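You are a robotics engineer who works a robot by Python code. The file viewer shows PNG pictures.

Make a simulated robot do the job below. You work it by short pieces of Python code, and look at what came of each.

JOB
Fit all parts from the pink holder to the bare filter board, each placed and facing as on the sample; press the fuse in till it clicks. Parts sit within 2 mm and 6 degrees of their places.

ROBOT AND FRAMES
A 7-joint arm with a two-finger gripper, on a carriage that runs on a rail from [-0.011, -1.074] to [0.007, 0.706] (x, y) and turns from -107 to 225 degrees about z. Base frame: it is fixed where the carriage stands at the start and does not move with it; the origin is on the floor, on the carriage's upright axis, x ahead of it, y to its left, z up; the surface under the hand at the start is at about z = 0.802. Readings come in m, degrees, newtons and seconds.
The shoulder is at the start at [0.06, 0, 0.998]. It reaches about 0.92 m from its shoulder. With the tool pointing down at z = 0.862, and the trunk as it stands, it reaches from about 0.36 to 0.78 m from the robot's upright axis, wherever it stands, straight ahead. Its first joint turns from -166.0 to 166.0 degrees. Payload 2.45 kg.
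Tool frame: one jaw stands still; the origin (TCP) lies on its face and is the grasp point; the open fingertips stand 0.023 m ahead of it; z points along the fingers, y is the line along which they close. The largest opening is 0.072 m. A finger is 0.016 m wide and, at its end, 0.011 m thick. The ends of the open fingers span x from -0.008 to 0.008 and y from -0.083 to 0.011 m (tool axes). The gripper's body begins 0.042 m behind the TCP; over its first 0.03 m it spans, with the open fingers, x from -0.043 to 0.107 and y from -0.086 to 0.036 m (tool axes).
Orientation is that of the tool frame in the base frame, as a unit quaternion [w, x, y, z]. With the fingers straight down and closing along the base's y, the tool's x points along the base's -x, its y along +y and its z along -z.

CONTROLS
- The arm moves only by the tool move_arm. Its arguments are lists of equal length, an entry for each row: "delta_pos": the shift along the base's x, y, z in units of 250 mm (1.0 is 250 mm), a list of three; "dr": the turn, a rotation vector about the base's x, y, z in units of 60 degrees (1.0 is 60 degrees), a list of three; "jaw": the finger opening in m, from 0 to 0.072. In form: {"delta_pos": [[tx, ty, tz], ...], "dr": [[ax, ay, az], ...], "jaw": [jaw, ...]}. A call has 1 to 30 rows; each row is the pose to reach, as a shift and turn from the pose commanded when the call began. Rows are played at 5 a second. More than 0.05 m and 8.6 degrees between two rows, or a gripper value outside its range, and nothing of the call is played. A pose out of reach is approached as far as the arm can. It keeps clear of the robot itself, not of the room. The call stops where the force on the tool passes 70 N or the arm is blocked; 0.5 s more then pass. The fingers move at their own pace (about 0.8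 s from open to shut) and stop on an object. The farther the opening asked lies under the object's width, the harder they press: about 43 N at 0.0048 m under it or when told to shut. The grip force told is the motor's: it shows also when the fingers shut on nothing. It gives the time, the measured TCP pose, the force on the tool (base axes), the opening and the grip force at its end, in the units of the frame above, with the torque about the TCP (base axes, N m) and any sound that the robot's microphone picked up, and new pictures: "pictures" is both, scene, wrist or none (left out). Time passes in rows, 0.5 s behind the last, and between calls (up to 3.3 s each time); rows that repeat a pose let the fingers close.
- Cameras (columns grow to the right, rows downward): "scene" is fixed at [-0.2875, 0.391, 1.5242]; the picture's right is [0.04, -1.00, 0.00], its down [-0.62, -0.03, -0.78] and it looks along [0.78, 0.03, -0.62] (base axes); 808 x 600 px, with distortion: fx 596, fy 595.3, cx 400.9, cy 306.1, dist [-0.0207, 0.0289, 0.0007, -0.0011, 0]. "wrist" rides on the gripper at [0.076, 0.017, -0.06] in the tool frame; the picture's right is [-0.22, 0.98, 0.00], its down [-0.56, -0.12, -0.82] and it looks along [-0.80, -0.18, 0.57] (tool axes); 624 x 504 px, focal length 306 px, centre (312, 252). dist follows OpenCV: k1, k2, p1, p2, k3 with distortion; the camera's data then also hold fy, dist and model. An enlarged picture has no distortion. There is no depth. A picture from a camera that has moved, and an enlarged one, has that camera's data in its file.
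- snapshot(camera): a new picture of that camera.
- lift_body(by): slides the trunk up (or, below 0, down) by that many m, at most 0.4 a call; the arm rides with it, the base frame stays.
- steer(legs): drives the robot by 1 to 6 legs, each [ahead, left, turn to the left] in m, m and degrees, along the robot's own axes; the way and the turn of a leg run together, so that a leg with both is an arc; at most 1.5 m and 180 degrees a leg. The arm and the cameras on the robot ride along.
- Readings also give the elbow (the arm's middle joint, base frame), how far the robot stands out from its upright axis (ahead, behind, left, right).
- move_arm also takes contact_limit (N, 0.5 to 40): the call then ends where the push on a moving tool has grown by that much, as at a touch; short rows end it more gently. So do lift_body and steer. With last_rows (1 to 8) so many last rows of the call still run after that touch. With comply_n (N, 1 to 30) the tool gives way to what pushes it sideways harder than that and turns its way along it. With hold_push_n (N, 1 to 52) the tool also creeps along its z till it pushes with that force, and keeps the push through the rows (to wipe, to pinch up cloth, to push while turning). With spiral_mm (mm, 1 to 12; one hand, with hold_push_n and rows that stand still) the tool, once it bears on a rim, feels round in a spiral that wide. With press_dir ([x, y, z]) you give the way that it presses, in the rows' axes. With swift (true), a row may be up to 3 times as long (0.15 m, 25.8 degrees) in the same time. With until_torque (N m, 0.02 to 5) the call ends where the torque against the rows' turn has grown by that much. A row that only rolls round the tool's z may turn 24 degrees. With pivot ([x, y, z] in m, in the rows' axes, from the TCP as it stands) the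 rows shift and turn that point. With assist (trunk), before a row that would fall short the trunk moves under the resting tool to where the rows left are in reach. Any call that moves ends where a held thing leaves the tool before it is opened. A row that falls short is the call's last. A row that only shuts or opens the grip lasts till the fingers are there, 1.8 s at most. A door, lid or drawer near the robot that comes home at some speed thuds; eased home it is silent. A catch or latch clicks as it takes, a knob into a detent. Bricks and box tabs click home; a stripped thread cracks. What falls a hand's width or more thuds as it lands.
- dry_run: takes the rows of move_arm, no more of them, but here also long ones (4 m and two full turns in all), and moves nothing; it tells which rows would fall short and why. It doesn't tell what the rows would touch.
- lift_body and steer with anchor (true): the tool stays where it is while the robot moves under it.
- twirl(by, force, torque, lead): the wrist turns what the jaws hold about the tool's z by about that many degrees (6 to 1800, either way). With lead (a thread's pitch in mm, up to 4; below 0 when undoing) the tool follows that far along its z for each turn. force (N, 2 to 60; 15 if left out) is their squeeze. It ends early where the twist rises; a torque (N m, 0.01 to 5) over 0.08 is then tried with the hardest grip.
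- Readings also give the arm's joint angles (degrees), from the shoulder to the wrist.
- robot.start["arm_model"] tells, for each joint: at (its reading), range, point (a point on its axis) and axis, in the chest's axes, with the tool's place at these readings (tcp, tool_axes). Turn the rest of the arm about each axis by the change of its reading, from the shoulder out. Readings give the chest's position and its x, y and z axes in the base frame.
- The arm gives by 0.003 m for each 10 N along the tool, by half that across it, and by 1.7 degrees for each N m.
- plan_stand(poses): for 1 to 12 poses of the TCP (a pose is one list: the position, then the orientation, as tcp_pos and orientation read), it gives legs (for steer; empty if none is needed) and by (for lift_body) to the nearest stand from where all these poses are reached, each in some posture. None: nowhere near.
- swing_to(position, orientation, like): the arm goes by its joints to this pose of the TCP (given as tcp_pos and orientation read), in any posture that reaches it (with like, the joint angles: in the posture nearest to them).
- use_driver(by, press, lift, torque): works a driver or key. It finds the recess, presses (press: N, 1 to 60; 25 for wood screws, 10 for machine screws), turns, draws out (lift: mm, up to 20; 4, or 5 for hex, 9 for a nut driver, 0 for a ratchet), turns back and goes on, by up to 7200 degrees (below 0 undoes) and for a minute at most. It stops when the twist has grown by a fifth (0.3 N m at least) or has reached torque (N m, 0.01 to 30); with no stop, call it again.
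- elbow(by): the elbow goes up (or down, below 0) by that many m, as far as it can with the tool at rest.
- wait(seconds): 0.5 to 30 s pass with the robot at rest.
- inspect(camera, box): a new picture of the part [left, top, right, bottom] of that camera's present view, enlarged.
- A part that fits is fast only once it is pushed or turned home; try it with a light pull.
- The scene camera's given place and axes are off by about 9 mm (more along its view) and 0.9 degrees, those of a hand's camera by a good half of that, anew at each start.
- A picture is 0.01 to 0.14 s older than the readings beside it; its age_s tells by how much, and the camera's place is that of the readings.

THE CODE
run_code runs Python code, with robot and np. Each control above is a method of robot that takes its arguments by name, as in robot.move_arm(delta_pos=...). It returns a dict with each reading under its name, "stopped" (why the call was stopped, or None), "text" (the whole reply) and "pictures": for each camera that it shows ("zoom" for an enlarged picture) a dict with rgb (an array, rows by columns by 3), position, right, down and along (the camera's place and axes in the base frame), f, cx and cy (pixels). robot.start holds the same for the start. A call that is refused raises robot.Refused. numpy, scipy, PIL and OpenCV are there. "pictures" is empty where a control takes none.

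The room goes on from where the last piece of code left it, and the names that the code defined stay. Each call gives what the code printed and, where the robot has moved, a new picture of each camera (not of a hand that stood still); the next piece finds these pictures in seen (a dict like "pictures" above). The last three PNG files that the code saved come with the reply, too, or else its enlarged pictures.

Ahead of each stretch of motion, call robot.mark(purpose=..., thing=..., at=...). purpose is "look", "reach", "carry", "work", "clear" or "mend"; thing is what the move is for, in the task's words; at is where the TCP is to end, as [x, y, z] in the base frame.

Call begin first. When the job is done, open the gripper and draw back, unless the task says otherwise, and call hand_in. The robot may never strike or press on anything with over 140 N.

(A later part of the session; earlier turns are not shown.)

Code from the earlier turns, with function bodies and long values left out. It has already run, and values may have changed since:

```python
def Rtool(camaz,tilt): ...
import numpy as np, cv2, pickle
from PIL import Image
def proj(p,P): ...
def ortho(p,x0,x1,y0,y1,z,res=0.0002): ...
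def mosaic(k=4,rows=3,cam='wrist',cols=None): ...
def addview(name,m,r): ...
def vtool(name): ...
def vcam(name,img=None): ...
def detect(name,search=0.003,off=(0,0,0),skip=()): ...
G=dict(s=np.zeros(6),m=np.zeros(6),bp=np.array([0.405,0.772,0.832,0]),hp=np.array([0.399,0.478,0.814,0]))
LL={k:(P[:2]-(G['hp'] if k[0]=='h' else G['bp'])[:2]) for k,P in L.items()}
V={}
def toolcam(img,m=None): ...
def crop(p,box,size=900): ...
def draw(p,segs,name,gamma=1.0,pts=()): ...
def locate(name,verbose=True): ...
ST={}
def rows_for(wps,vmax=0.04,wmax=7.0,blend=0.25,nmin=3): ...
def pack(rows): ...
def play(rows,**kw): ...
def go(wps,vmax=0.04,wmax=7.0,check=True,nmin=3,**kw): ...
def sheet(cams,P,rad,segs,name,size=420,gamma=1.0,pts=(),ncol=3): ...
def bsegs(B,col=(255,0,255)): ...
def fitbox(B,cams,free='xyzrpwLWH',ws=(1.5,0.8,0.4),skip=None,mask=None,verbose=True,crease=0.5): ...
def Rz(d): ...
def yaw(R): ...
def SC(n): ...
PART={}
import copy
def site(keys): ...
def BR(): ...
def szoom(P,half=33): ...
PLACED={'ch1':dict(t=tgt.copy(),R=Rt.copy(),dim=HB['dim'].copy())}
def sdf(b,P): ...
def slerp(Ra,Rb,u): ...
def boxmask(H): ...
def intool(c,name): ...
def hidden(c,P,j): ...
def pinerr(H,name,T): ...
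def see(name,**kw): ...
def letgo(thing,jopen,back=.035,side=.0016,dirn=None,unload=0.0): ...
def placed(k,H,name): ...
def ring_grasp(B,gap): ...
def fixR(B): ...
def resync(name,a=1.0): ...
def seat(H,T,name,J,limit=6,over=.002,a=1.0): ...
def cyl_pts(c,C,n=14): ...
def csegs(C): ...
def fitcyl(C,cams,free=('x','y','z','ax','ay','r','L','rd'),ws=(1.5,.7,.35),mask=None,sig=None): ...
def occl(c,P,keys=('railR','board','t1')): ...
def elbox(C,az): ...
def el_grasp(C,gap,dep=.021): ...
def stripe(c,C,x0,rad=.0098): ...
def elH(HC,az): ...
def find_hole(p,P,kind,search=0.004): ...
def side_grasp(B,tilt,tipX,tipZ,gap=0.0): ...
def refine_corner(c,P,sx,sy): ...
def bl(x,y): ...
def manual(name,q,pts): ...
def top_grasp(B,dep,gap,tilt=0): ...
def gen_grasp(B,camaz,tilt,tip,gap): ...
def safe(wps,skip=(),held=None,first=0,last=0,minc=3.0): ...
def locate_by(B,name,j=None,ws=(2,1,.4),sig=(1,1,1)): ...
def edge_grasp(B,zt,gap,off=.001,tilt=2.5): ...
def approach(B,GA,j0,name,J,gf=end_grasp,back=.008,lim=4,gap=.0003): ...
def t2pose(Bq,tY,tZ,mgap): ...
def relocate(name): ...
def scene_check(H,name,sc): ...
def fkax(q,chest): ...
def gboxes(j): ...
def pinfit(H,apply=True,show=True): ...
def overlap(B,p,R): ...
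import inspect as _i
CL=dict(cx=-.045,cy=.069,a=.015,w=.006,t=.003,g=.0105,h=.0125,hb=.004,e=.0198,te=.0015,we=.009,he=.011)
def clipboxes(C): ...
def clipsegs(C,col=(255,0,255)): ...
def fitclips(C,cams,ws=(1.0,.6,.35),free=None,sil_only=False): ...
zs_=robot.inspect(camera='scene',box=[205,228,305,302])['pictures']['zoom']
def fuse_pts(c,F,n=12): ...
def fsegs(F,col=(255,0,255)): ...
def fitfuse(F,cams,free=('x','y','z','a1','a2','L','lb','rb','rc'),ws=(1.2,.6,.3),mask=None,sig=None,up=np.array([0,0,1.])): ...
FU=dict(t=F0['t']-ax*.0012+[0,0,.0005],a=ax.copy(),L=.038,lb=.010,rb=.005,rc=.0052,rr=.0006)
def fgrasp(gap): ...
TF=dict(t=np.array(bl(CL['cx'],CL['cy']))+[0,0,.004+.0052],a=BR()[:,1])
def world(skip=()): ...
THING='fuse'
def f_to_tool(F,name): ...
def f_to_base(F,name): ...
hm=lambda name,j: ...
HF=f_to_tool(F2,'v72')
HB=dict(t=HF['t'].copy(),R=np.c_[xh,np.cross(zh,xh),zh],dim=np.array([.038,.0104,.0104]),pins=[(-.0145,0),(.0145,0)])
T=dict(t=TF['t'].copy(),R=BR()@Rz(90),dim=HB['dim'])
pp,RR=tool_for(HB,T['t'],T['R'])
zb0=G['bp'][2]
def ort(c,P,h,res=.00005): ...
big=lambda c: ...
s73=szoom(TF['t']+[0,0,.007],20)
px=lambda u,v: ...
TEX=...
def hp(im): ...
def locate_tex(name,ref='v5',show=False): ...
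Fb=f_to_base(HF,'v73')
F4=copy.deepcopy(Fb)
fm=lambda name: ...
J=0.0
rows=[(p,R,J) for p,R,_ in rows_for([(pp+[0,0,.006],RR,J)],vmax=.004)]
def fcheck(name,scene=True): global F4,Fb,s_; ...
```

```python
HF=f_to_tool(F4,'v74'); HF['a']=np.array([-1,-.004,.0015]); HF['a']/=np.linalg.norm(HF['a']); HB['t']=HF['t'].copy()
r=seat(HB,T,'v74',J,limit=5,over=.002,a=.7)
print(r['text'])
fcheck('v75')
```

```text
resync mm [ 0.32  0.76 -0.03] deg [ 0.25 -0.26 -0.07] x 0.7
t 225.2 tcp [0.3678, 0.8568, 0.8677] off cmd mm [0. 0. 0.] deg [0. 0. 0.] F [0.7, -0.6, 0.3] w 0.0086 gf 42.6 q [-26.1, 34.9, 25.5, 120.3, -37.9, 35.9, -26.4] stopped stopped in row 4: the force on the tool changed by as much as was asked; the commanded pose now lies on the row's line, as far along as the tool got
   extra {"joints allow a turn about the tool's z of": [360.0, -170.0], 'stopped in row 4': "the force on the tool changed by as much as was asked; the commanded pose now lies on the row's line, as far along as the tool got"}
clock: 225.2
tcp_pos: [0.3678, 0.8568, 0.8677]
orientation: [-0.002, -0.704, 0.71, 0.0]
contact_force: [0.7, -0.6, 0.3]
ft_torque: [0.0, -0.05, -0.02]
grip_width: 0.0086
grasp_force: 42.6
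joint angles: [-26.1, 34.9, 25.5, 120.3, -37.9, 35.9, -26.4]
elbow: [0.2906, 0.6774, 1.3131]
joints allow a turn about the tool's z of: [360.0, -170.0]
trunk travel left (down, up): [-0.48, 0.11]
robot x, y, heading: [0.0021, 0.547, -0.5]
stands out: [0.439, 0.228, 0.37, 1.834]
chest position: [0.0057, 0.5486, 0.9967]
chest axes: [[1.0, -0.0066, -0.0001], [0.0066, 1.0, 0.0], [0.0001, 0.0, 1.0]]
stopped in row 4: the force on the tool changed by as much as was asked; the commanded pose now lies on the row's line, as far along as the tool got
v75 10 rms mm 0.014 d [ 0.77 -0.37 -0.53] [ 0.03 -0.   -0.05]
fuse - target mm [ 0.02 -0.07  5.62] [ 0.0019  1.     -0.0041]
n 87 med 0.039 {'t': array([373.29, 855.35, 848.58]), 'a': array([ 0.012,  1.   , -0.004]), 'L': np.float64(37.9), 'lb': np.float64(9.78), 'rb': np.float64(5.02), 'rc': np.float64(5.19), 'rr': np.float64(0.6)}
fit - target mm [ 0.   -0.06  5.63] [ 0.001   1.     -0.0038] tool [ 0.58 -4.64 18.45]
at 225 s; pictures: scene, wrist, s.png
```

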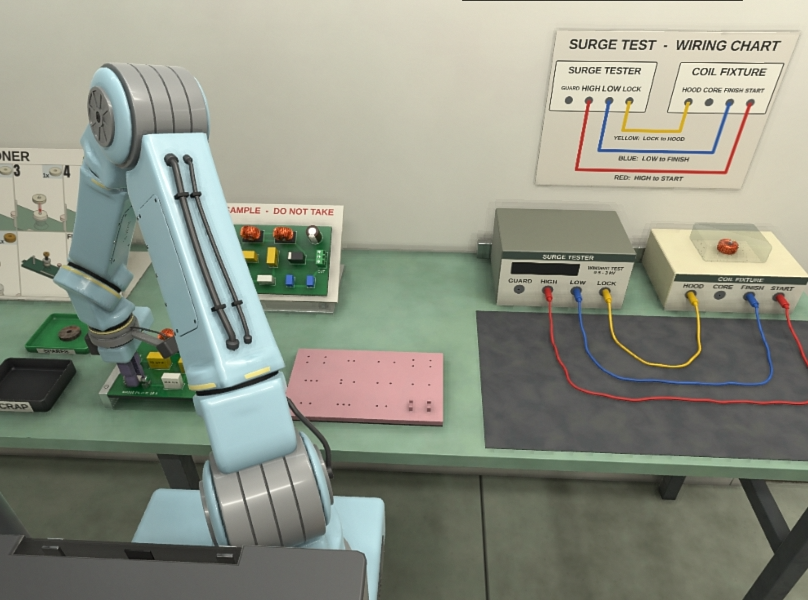

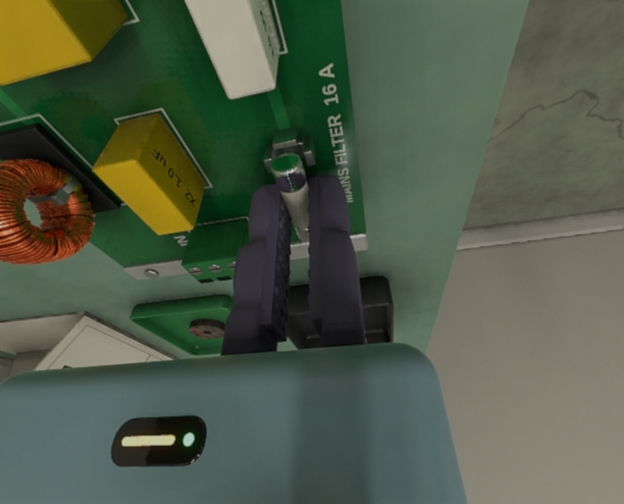

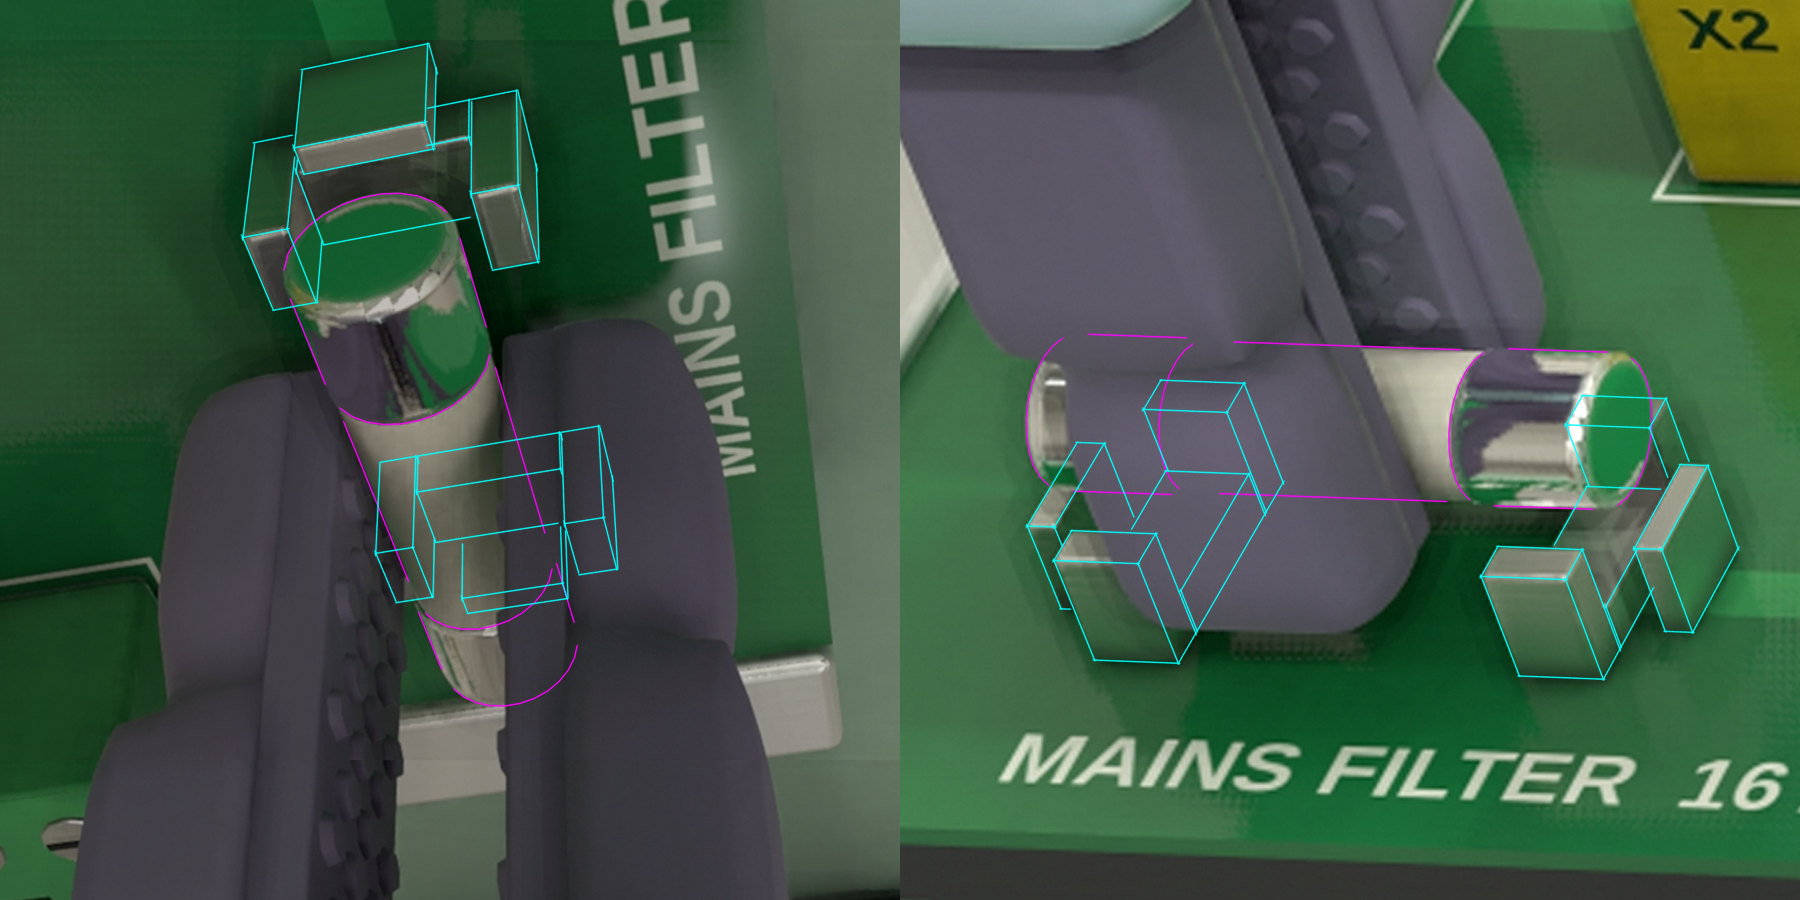

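```python
resync('v75',1.0)
p,R=ST['p'].copy(),ST['R'].copy()
robot.mark(purpose='work',thing=THING,at=(p-[0,0,.0056]).tolist())
r=play([(p-[0,0,q],R,J) for q in np.arange(.001,.0151,.0014)],contact_limit=28)
print(r['text'])
fcheck('v76')
```

```text
resync mm [ 0.9  -0.78 -0.66] deg [ 0.02  0.01 -0.05] x 1.0
t 227.8 tcp [0.3669, 0.8562, 0.8615] off cmd mm [-1.8  0.2  9.5] deg [-0.  -0.5 -0.1] F [1.7, -2.0, 25.0] w 0.0086 gf 42.3 q [-27.0, 35.5, 24.5, 120.6, -38.5, 34.4, -24.9] stopped None
   extra {"joints allow a turn about the tool's z of": [360.0, -170.0], 'heard': 'snap'}
clock: 227.8
tcp_pos: [0.3669, 0.8562, 0.8615]
orientation: [0.001, -0.703, 0.711, -0.003]
contact_force: [1.7, -2.0, 25.0]
ft_torque: [-0.05, -0.15, 0.03]
grip_width: 0.0086
grasp_force: 42.3
joint angles: [-27.0, 35.5, 24.5, 120.6, -38.5, 34.4, -24.9]
elbow: [0.2922, 0.6821, 1.3101]
joints allow a turn about the tool's z of: [360.0, -170.0]
trunk travel left (down, up): [-0.48, 0.11]
robot x, y, heading: [0.0021, 0.547, -0.5]
stands out: [0.439, 0.228, 0.369, 1.834]
chest position: [0.0043, 0.549, 0.9979]
chest axes: [[1.0, -0.0067, 0.0007], [0.0067, 1.0, 0.0008], [-0.0007, -0.0008, 1.0]]
heard: snap
v76 9 rms mm 0.013 d [ 1.69  0.44 -0.47] [ 0.08 -0.    0.  ]
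fuse - target mm [ 0.    0.11 -0.36] [ 0.0031  1.     -0.0015]
n 54 med 0.040 {'t': array([373.28, 855.55, 842.55]), 'a': array([ 0.012,  1.   , -0.001]), 'L': np.float64(37.9), 'lb': np.float64(9.78), 'rb': np.float64(5.02), 'rc': np.float64(5.19), 'rr': np.float64(0.6)}
fit - target mm [-0.01  0.14 -0.4 ] [ 0.0011  1.     -0.0012] tool [ 0.55 -4.66 18.5 ]
at 228 s; pictures: scene, wrist, s.png
```

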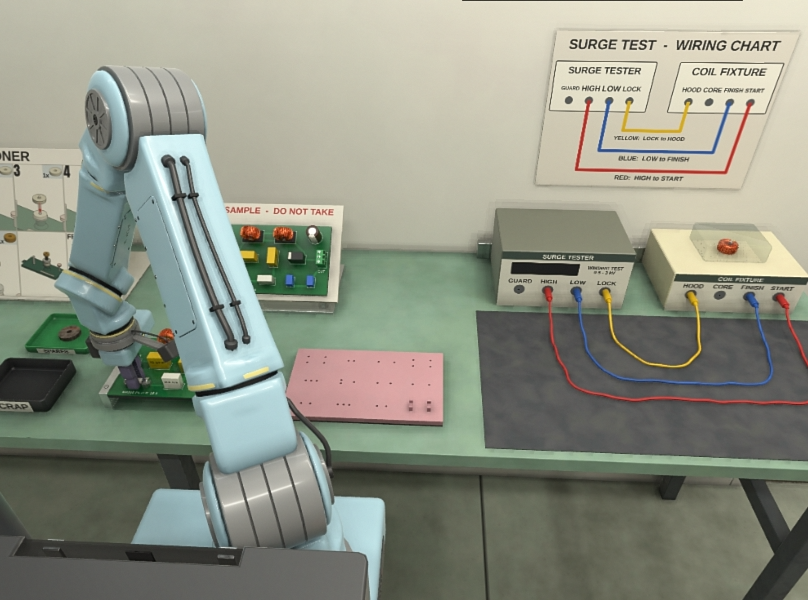

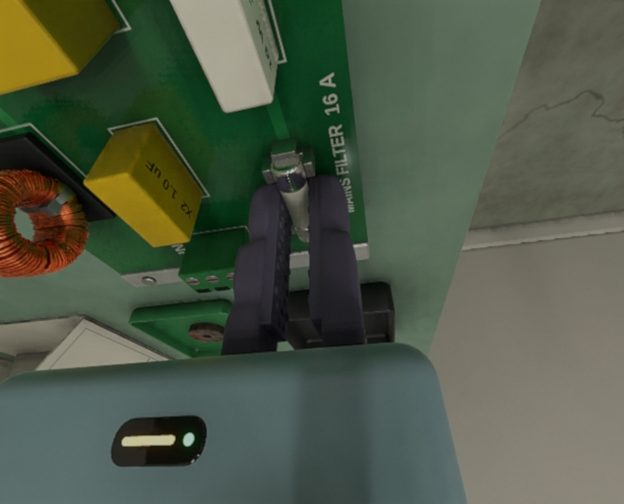

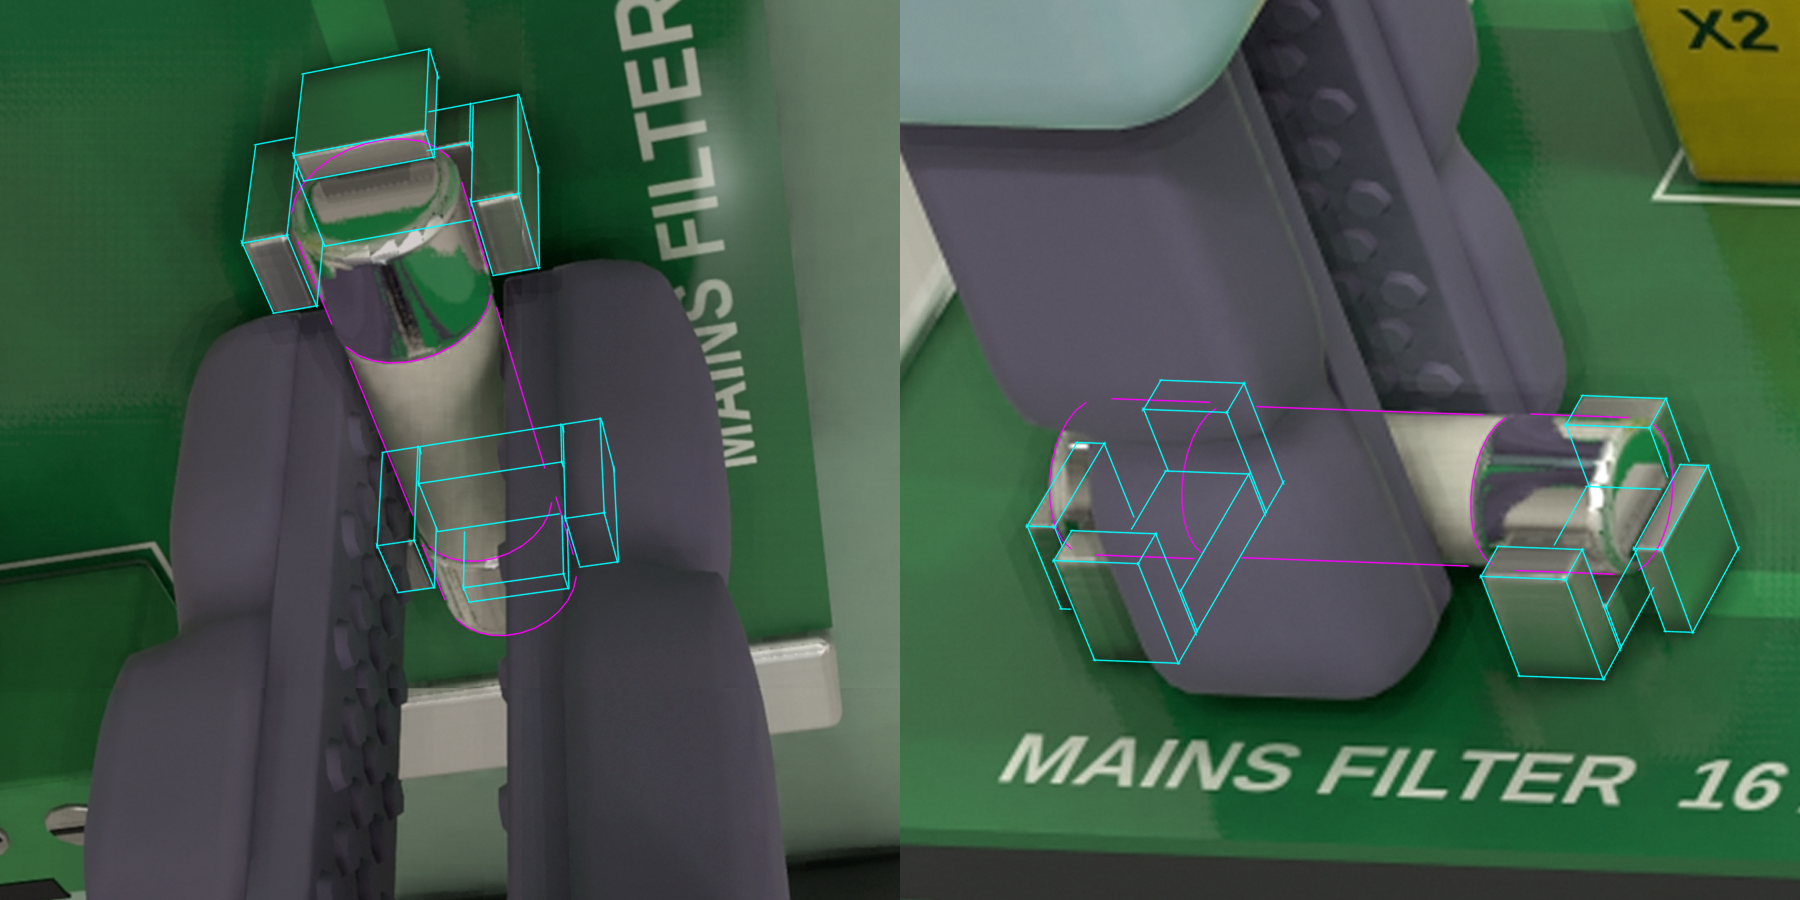

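```python
p,R=ST['p'].copy(),ST['R'].copy()
robot.mark(purpose='work',thing=THING,at=(p+[0,0,.0102]).tolist())
r=play([(p+[0,0,q],R,J) for q in (.003,.006,.0082,.0095,.0102,.0102,.0102)])
fcheck('v77')
```

```text
t 229.2 tcp [0.367, 0.8562, 0.8617] off cmd mm [-1.7  0.2 -0.5] deg [-0.1 -0.1  0. ] F [3.5, 0.7, -3.3] w 0.0086 gf 42.7 q [-26.6, 35.5, 24.9, 120.5, -38.2, 34.9, -25.6] stopped None
   extra {'mean force': [3.14, 0.52, -3.46], "joints allow a turn about the tool's z of": [360.0, -170.0]}
v77 9 rms mm 0.013 d [ 0.57 -0.31  0.16] [ 0.09  0.01 -0.02]
fuse - target mm [-0.02  0.11 -0.18] [ 0.0018  1.     -0.0035]
n 53 med 0.038 {'t': array([373.27, 855.56, 842.73]), 'a': array([ 0.011,  1.   , -0.003]), 'L': np.float64(37.9), 'lb': np.float64(9.78), 'rb': np.float64(5.02), 'rc': np.float64(5.19), 'rr': np.float64(0.6)}
fit - target mm [-0.01  0.15 -0.23] [-0.     1.    -0.003] tool [ 0.55 -4.67 18.5 ]
at 229 s; pictures: scene, wrist, s.png
```

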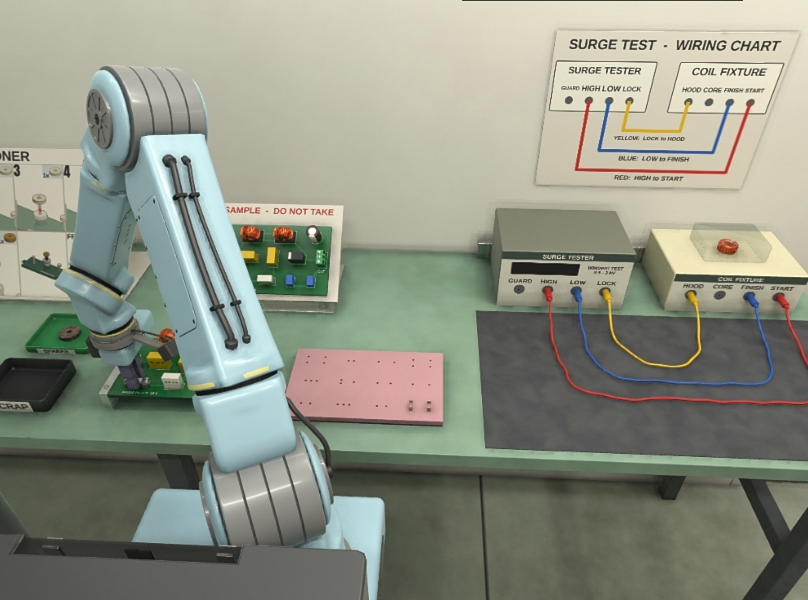

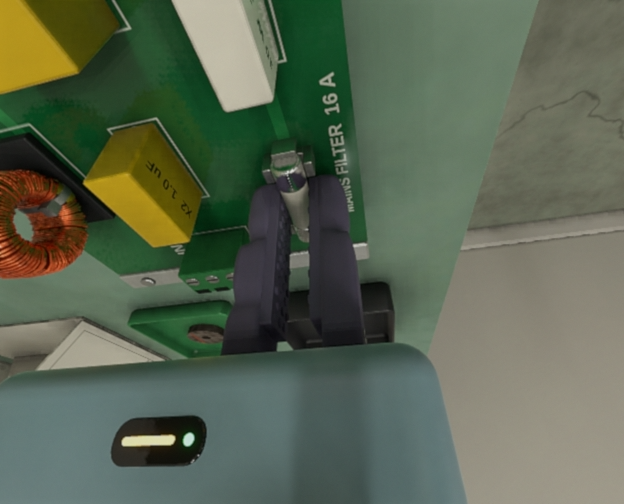

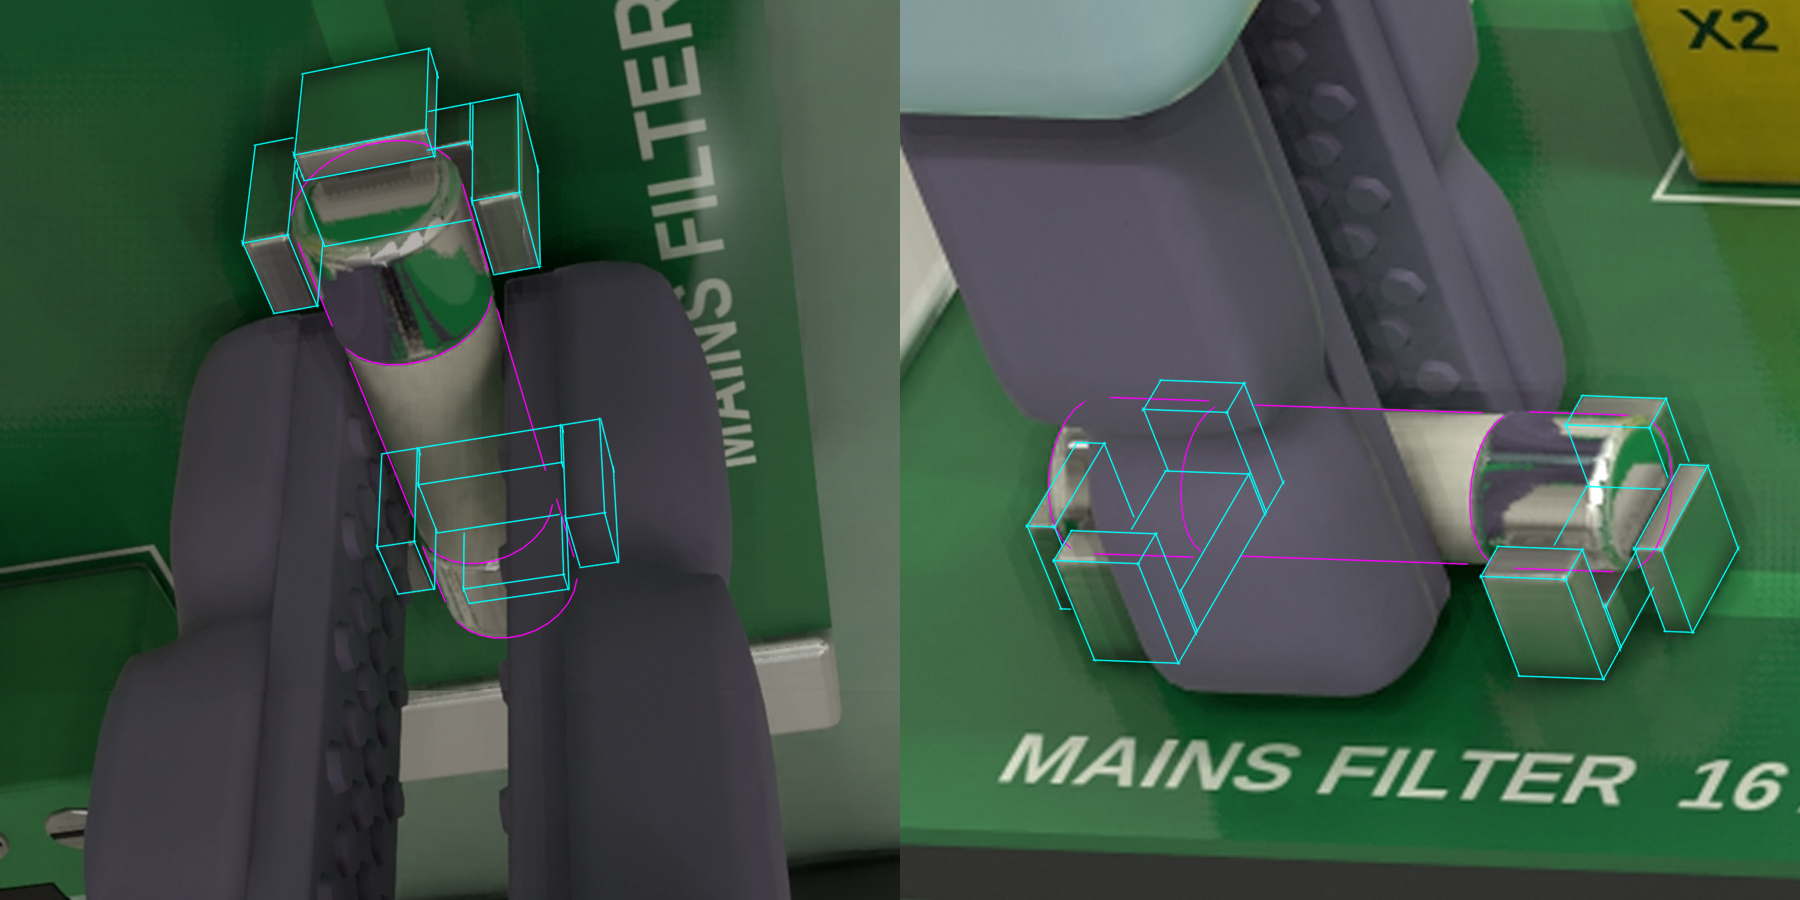

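```python
PART.pop('fuse',None); PLACED['fuse']=dict(T)
pe,Re=np.array([.375,.775,.99]),Rtool(195,-8)
c=toolcam(V['v77']['m'])
bad=0
for k,Bk in PLACED.items():
    for s in ((1,1,1),(-1,-1,-1),(1,-1,1),(-1,1,1),(-1,-1,1),(1,1,-1)):
        P=Re.T@(Bk['t']+Bk['R']@(np.array(s)*Bk['dim']/2)-pe); uv=proj(c,P)[0]/4
        d=c['position']-P; S=P+np.linspace(0,.85,120)[:,None]*d
        hid=any(sdf(b,S).min()<.001 for kk,b in gboxes(.04).items() if kk!='cam')
        if hid or not(5<uv[0]<619 and 5<uv[1]<370): print(k,np.round(uv),hid); bad+=1
print('bad',bad)
print(robot.dry_run(**pack([(ST['p']+[0,0,.05],ST['R'],.02),(pe,Re,.04)]))['text'])
```

```text
x2a [337. 176.] True
x2a [317. 175.] True
ch2 [325. 179.] True
ch2 [323. 201.] True
ch2 [325. 177.] True
el [213. 220.] True
el [207. 198.] True
bad 7
every row is in reach
at 229 s; pictures: scene, wrist
```

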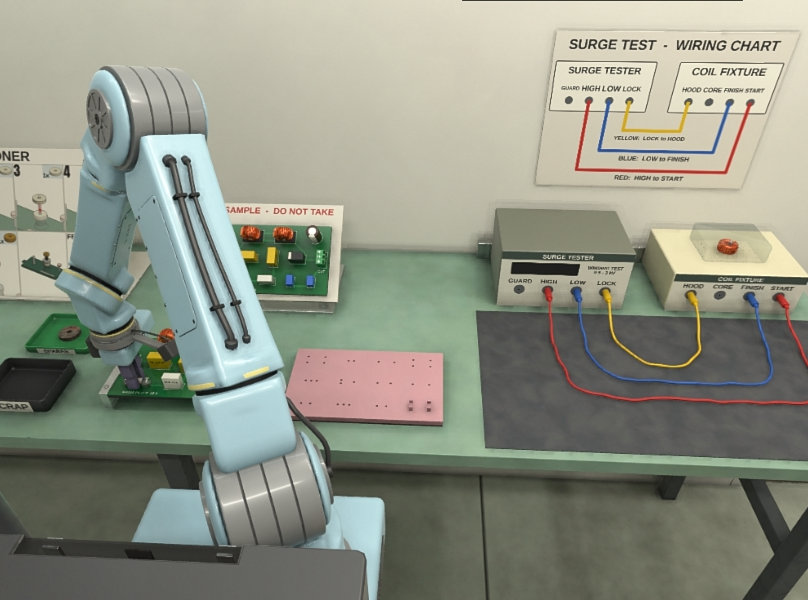

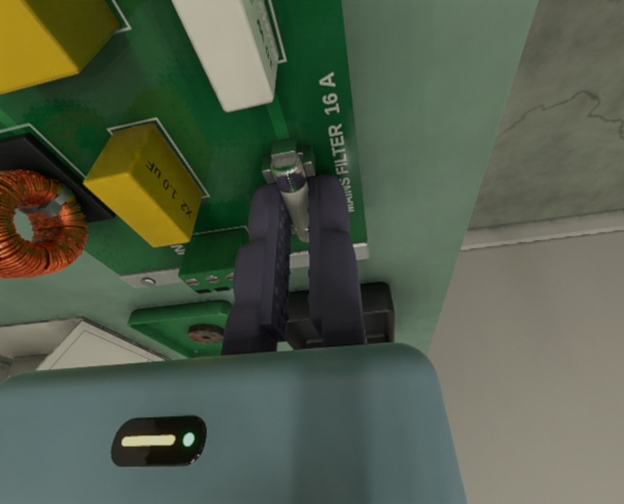

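```python
PW=np.array([Bk['t']+Bk['R']@(np.array(s)*Bk['dim']/2) for Bk in PLACED.values() for s in ((1,1,1),(-1,-1,-1),(1,-1,1),(-1,1,1),(-1,-1,1),(1,1,-1))])
gb=[b for kk,b in gboxes(.04).items() if kk!='cam']; out=[]
for az in (190,205,220):
  for tl in (-8,-4,0):
    for x in (.36,.38,.40):
      for yy in (.74,.77,.80):
        for z in (.99,1.02,1.05):
            pe,Re=np.array([x,yy,z]),Rtool(az,tl); P=(PW-pe)@Re; uv=proj(c,P)/4
            S=(P[:,None]+np.linspace(.4,.85,50)[None,:,None]*(c['position']-P)[:,None]).reshape(-1,3)
            hid=np.min([sdf(b,S) for b in gb],0).reshape(len(P),-1).min(1)<.001
            o=(uv[:,0]<5)|(uv[:,0]>619)|(uv[:,1]<8)
            out.append((int((hid|o).sum()),z,az,tl,x,yy))
out.sort(); print(out[:15])
```

```text
[(0, 0.99, 190, 0, 0.38, 0.74), (0, 0.99, 190, 0, 0.38, 0.77), (0, 1.02, 190, -8, 0.4, 0.8), (0, 1.02, 190, -4, 0.38, 0.74), (0, 1.02, 190, -4, 0.38, 0.77), (0, 1.02, 190, -4, 0.38, 0.8), (0, 1.02, 190, 0, 0.36, 0.74), (0, 1.02, 190, 0, 0.36, 0.77), (0, 1.02, 190, 0, 0.36, 0.8), (0, 1.02, 205, 0, 0.36, 0.74), (0, 1.05, 190, -8, 0.38, 0.74), (0, 1.05, 190, -8, 0.38, 0.77), (0, 1.05, 190, -8, 0.38, 0.8), (0, 1.05, 190, -4, 0.36, 0.74), (0, 1.05, 190, -4, 0.36, 0.77)]
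at 229 s; pictures: none, as the robot has not moved
```

```python
pe,Re=np.array([.372,.775,1.005]),Rtool(190,0)
letgo(THING,.019,back=.035,side=.003,dirn=[0,0,1],unload=-.0007)
wps=[(ST['p']+[0,-.004,.035],ST['R'],.024),(pe,Re,.04)]
safe(wps)
robot.mark(purpose='clear',thing='finished filter board',at=pe.tolist())
r=go(wps)
addview('v78',mosaic(4,3),ST['r'])
m=V['v78']['m']['rgb']; Image.fromarray(np.ascontiguousarray(m[:900,300:2100][::-1,::-1])).save('s.png')
```

```text
t 231.5 tcp [0.3659, 0.8554, 0.8955] off cmd mm [ 0.2 -0.6 -1.1] deg [-0.1  0.1  0. ] F [0.1, 0.0, 0.3] w 0.0189 gf 0.0 q [-24.3, 31.5, 28.1, 119.9, -36.1, 40.3, -29.9] stopped None
   extra {"joints allow a turn about the tool's z of": [360.0, -160.0]}
path 47 [(23.2, ('m0', 'x2b'), 0), (24.6, ('m0', 't1'), 0), (27.5, ('f0', 'fuse'), 0), (31.0, ('m0', 'fuse'), 1), (62.4, ('m0', 'res'), 8)]
dry: every row is in reach
t 234.9 tcp [0.3708, 0.7767, 1.0055] off cmd mm [-1.2  1.7  0.5] deg [ 0.  -0.2 -0. ] F [-0.4, 0.7, 0.2] w 0.0391 gf 0.0 q [-23.1, 12.4, 15.9, 122.4, -18.9, 53.2, 17.7] stopped None
   extra {"joints allow a turn about the tool's z of": [170.0, -230.0]}
at 235 s; pictures: scene, wrist, s.png
```

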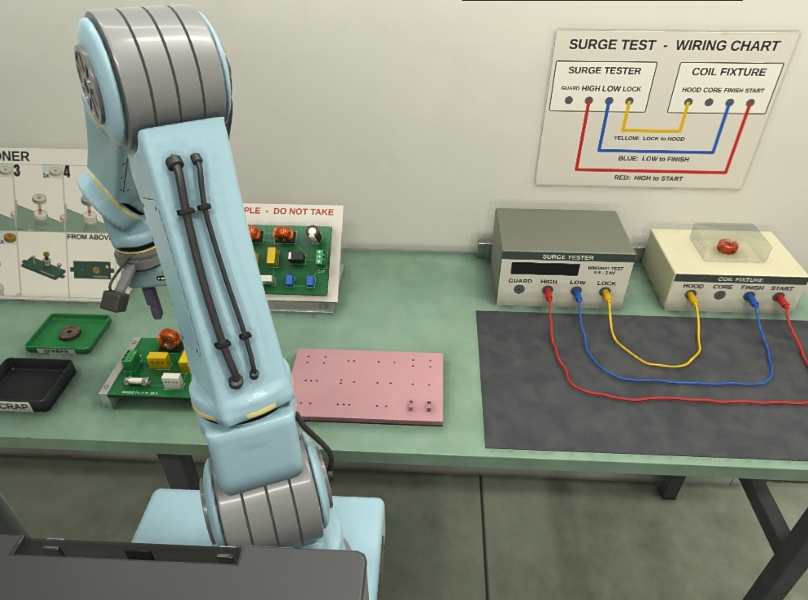

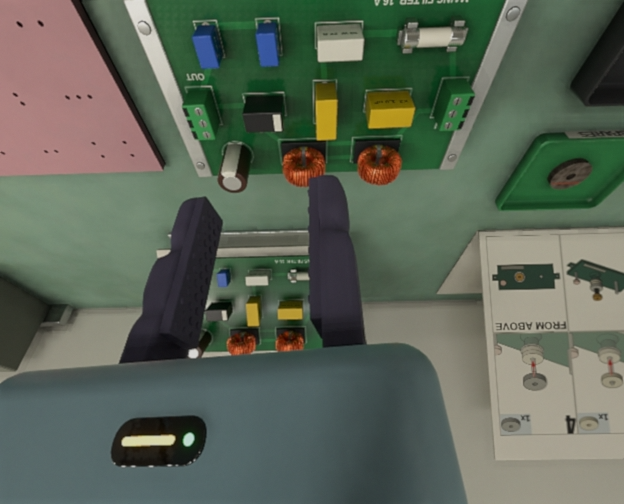

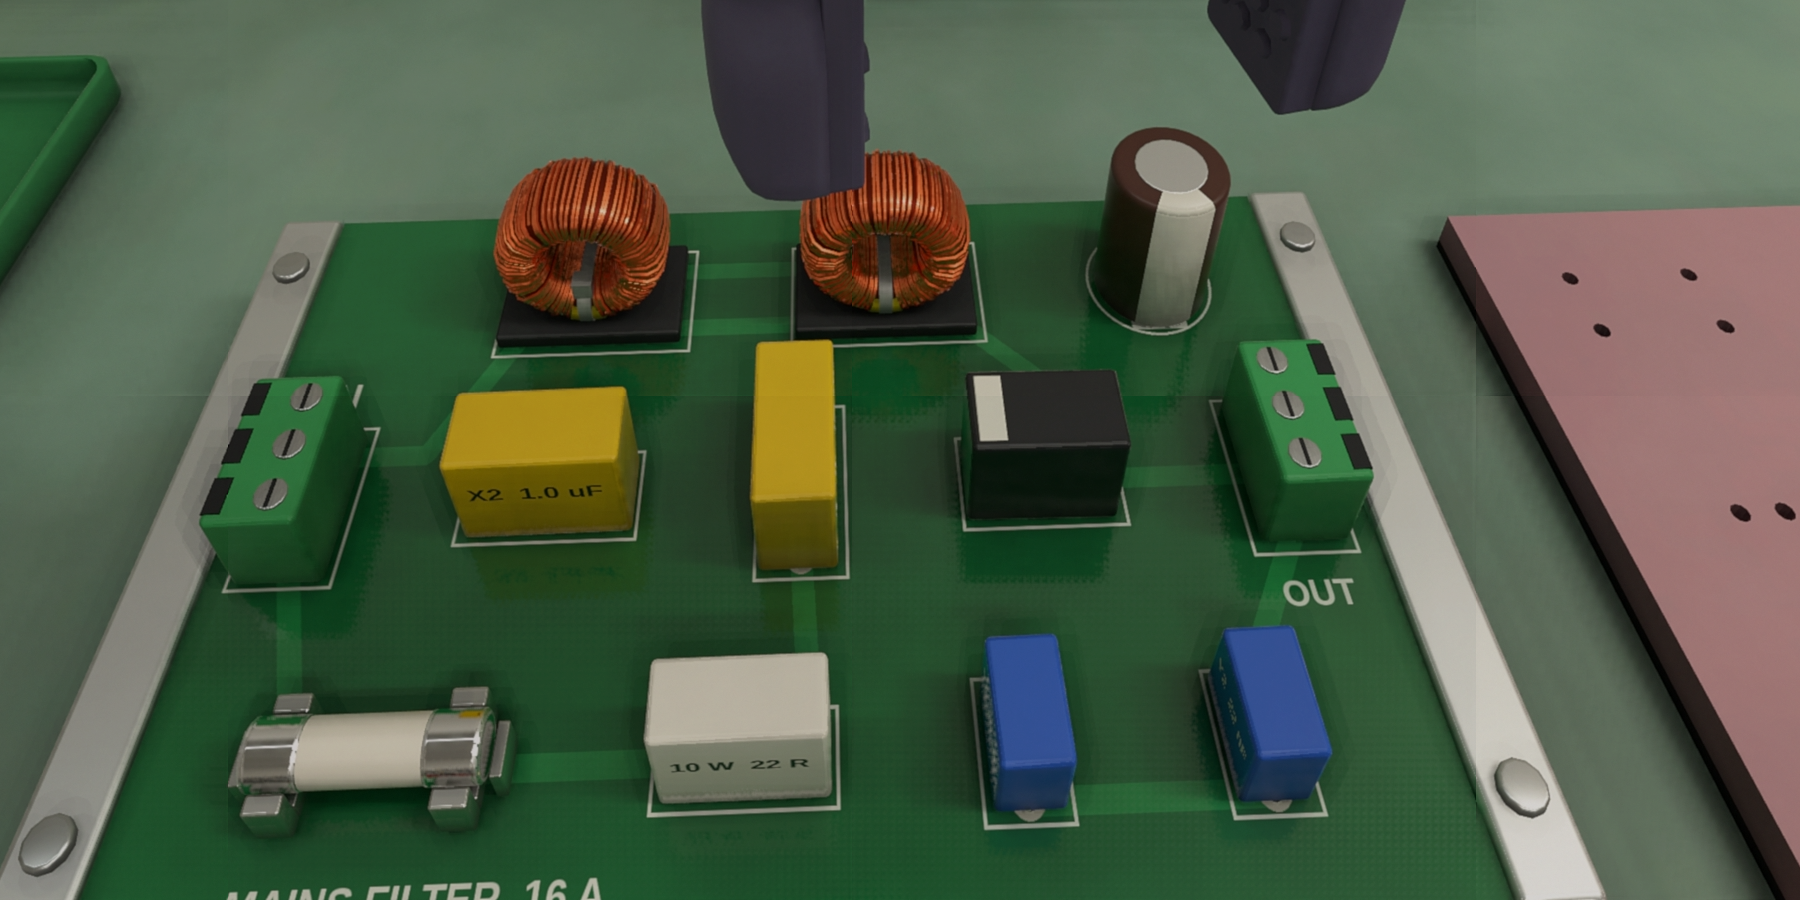

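```python
detect('v78',.003); locate('v78'); detect('v78',.0015); locate('v78')
c78=vcam('v78'); print({k:list(v.keys()) for k,v in PLACED.items()})
z1=robot.inspect(camera='scene',box=[236,212,346,300])['pictures']['zoom']['rgb']
z2=robot.inspect(camera='wrist',box=[185,240,335,360])['pictures']['zoom']['rgb'][::-1,::-1]
h=600; Image.fromarray(np.hstack([cv2.resize(z,(int(z.shape[1]*h/z.shape[0]),h)) for z in (zs_['rgb'],z1,np.ascontiguousarray(z2))])).save('s1.png')
print(list(LL.keys()))
def allsegs(c):
    s=[]
    for k,Bk in PLACED.items():
        if k not in('fuse','el'): Bq=dict(Bk); Bq.pop('pins',None); s+=bsegs(Bq)(c)
    return s
q=crop(c78,[550,0,1950,820],1900); im=draw(q,allsegs(q),None,1.0,()); Image.fromarray(np.ascontiguousarray(np.array(im)[::-1,::-1])).save('s2.png')
```

```text
v78 14 holes; offset mm [-0.4117 -0.6409  0.    ] sd [0.0602 0.0497 0.    ]
v78 14 rms mm 0.014 d [ 0.73  0.44 -0.4 ] [-0.01 -0.02 -0.05]
v78 14 holes; offset mm [-0.0009  0.0007  0.    ] sd [0.0108 0.02   0.    ]
v78 14 rms mm 0.014 d [ 0.73  0.43 -0.38] [-0.01 -0.02 -0.05]
{'ch1': ['t', 'R', 'dim'], 'x2a': ['t', 'R', 'dim', 'rr', 'pins'], 'ch2': ['t', 'R', 'dim', 'rr', 'pins'], 'el': ['t', 'R', 'dim', 'pins'], 't1': ['t', 'R', 'dim'], 'rec': ['t', 'R', 'dim', 'rr', 'pins'], 'y2a': ['t', 'R', 'dim', 'pins', 'rr'], 'y2b': ['t', 'R', 'dim'], 't2': ['t', 'R', 'dim'], 'res': ['t', 'R', 'dim'], 'x2b': ['t', 'R', 'dim', 'rr'], 'fuse': ['t', 'R', 'dim']}
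['c1a', 'c1b', 'c1c', 'c1d', 'c2a', 'c2b', 'c2c', 'c2d', 'e1', 'e2', 'in1', 'in2', 'in3', 'x1a', 'x1b', 'x2a', 'x2b', 'r1', 'r2', 'r3', 'o1', 'o2', 'o3', 'ra', 'rb', 'y1a', 'y1b', 'y2a', 'y2b', 'h1', 'h2', 'h3', 'h4', 'h5', 'h6', 'h7', 'h8', 'h9', 'h10', 'h11', 'h12', 'h13', 'h14', 'h15', 'h16', 'h17', 'h18', 'h19', 'h20', 'h21', 'h22', 'h23', 'h24', 'h25']
at 235 s; pictures: s2.png
```

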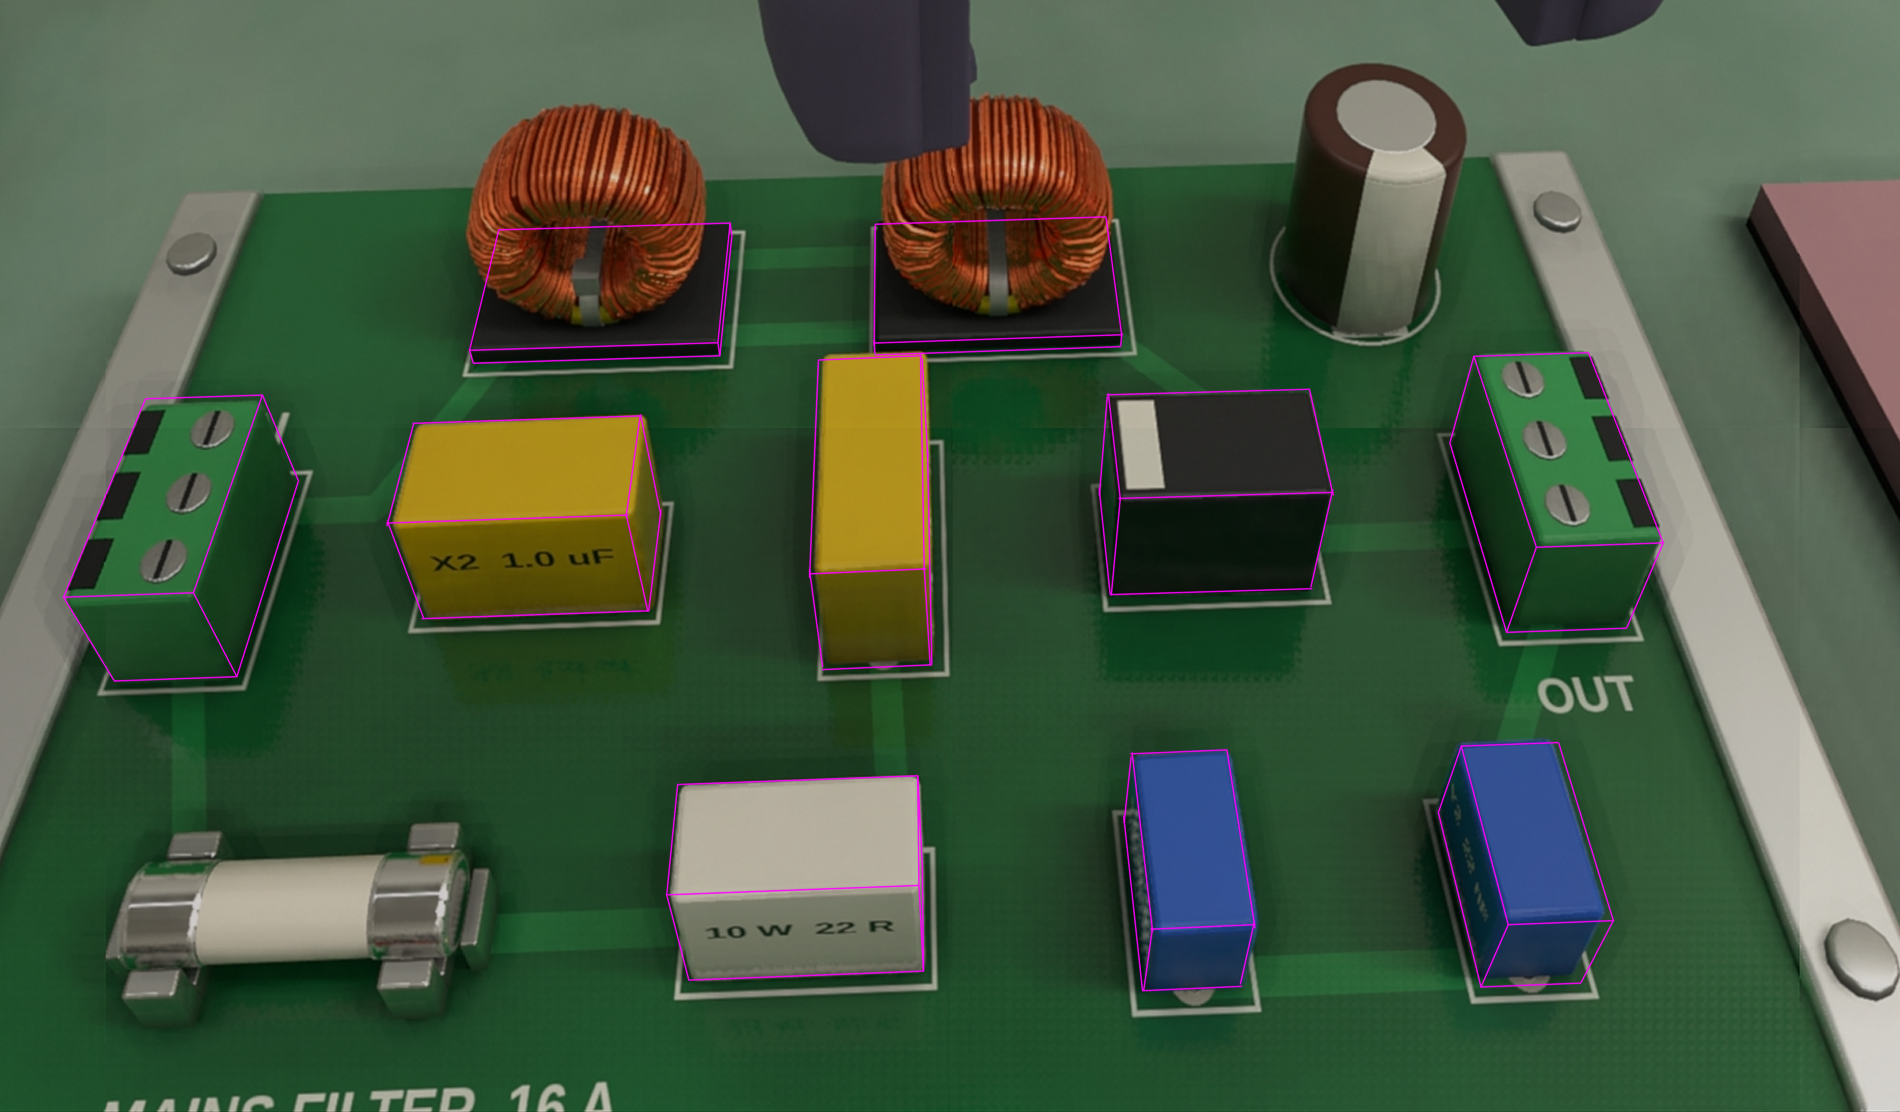

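```python
SITES=dict(ch1=['c1a','c1b','c1c','c1d'],ch2=['c2a','c2b','c2c','c2d'],x2a=['x2a','x2b'],x2b=['x1a','x1b'],t1=['in1','in2','in3'],t2=['o1','o2','o3'],rec=['r1','r2','r3'],res=['ra','rb'],y2a=['y1a','y1b'],y2b=['y2a','y2b'])
for k,ks in SITES.items():
    Bk=copy.deepcopy(PLACED[k]); cands={kk:np.linalg.norm((site(v)-Bk['t'])[:2]) for kk,v in SITES.items()}; s0=site(SITES[min(cands,key=cands.get)])
    yw=yaw(Bk['R']); Bk['R']=Rz(yw); Bk['t'][2]=G['bp'][2]+Bk['dim'][2]/2; Bk.setdefault('rr',.0006)
    fitbox(Bk,[c78],'xyw',ws=(1.2,.6,.3),verbose=False,mask=(lambda c,P:P[0]>Bk['t'][0]+.002) if k.startswith('ch') else None)
    d=BR().T@(Bk['t']-s0); print(k,'offset mm',np.round(d[:2]*1e3,2),'turn deg %.1f'%((yaw(Bk['R'])-np.degrees(G['bp'][3])+45)%90-45))
Fz=dict(FU); Fz['t']=TF['t'].copy(); Fz['a']=TF['a'].copy(); s_=szoom(TF['t'],20); fitfuse(Fz,[c78,s_],free=('x','y','z','a1','a2'),ws=(.5,.25)); print('fuse',np.round((Fz['t']-TF['t'])*1e3,2))
Image.fromarray(np.hstack([cv2.resize(z,(int(z.shape[1]*h/z.shape[0]),h)) for z in (z1,np.ascontiguousarray(z2))])).save('s3.png')
print(PLACED['el']['t']-site(['e1','e2']), yaw(PLACED['el']['R']))
```

```text
ch1 offset mm [0.62 0.6 ] turn deg -0.0
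ch2 offset mm [-1.2   0.83] turn deg 0.0
x2a offset mm [0.37 0.54] turn deg -0.1
x2b offset mm [-0.06 -0.61] turn deg 0.9
t1 offset mm [-0.6  -0.08] turn deg 0.3
t2 offset mm [ 0.63 -0.48] turn deg 0.0
rec offset mm [-0.02 -2.99] turn deg 0.2
res offset mm [-0.33 -0.28] turn deg 0.2
y2a offset mm [ 0.65 -0.22] turn deg 0.6
y2b offset mm [0.67 0.46] turn deg 0.5
n 159 med 0.046 {'t': array([373.26, 855.43, 842.82]), 'a': array([ 0.015,  1.   , -0.009]), 'L': np.float64(37.9), 'lb': np.float64(9.78), 'rb': np.float64(5.02), 'rc': np.float64(5.19), 'rr': np.float64(0.6)}
fuse [-0.03  0.01 -0.13]
[-0.0005 -0.0002  0.0187] -0.6449797682229189
at 235 s; pictures: s3.png
```

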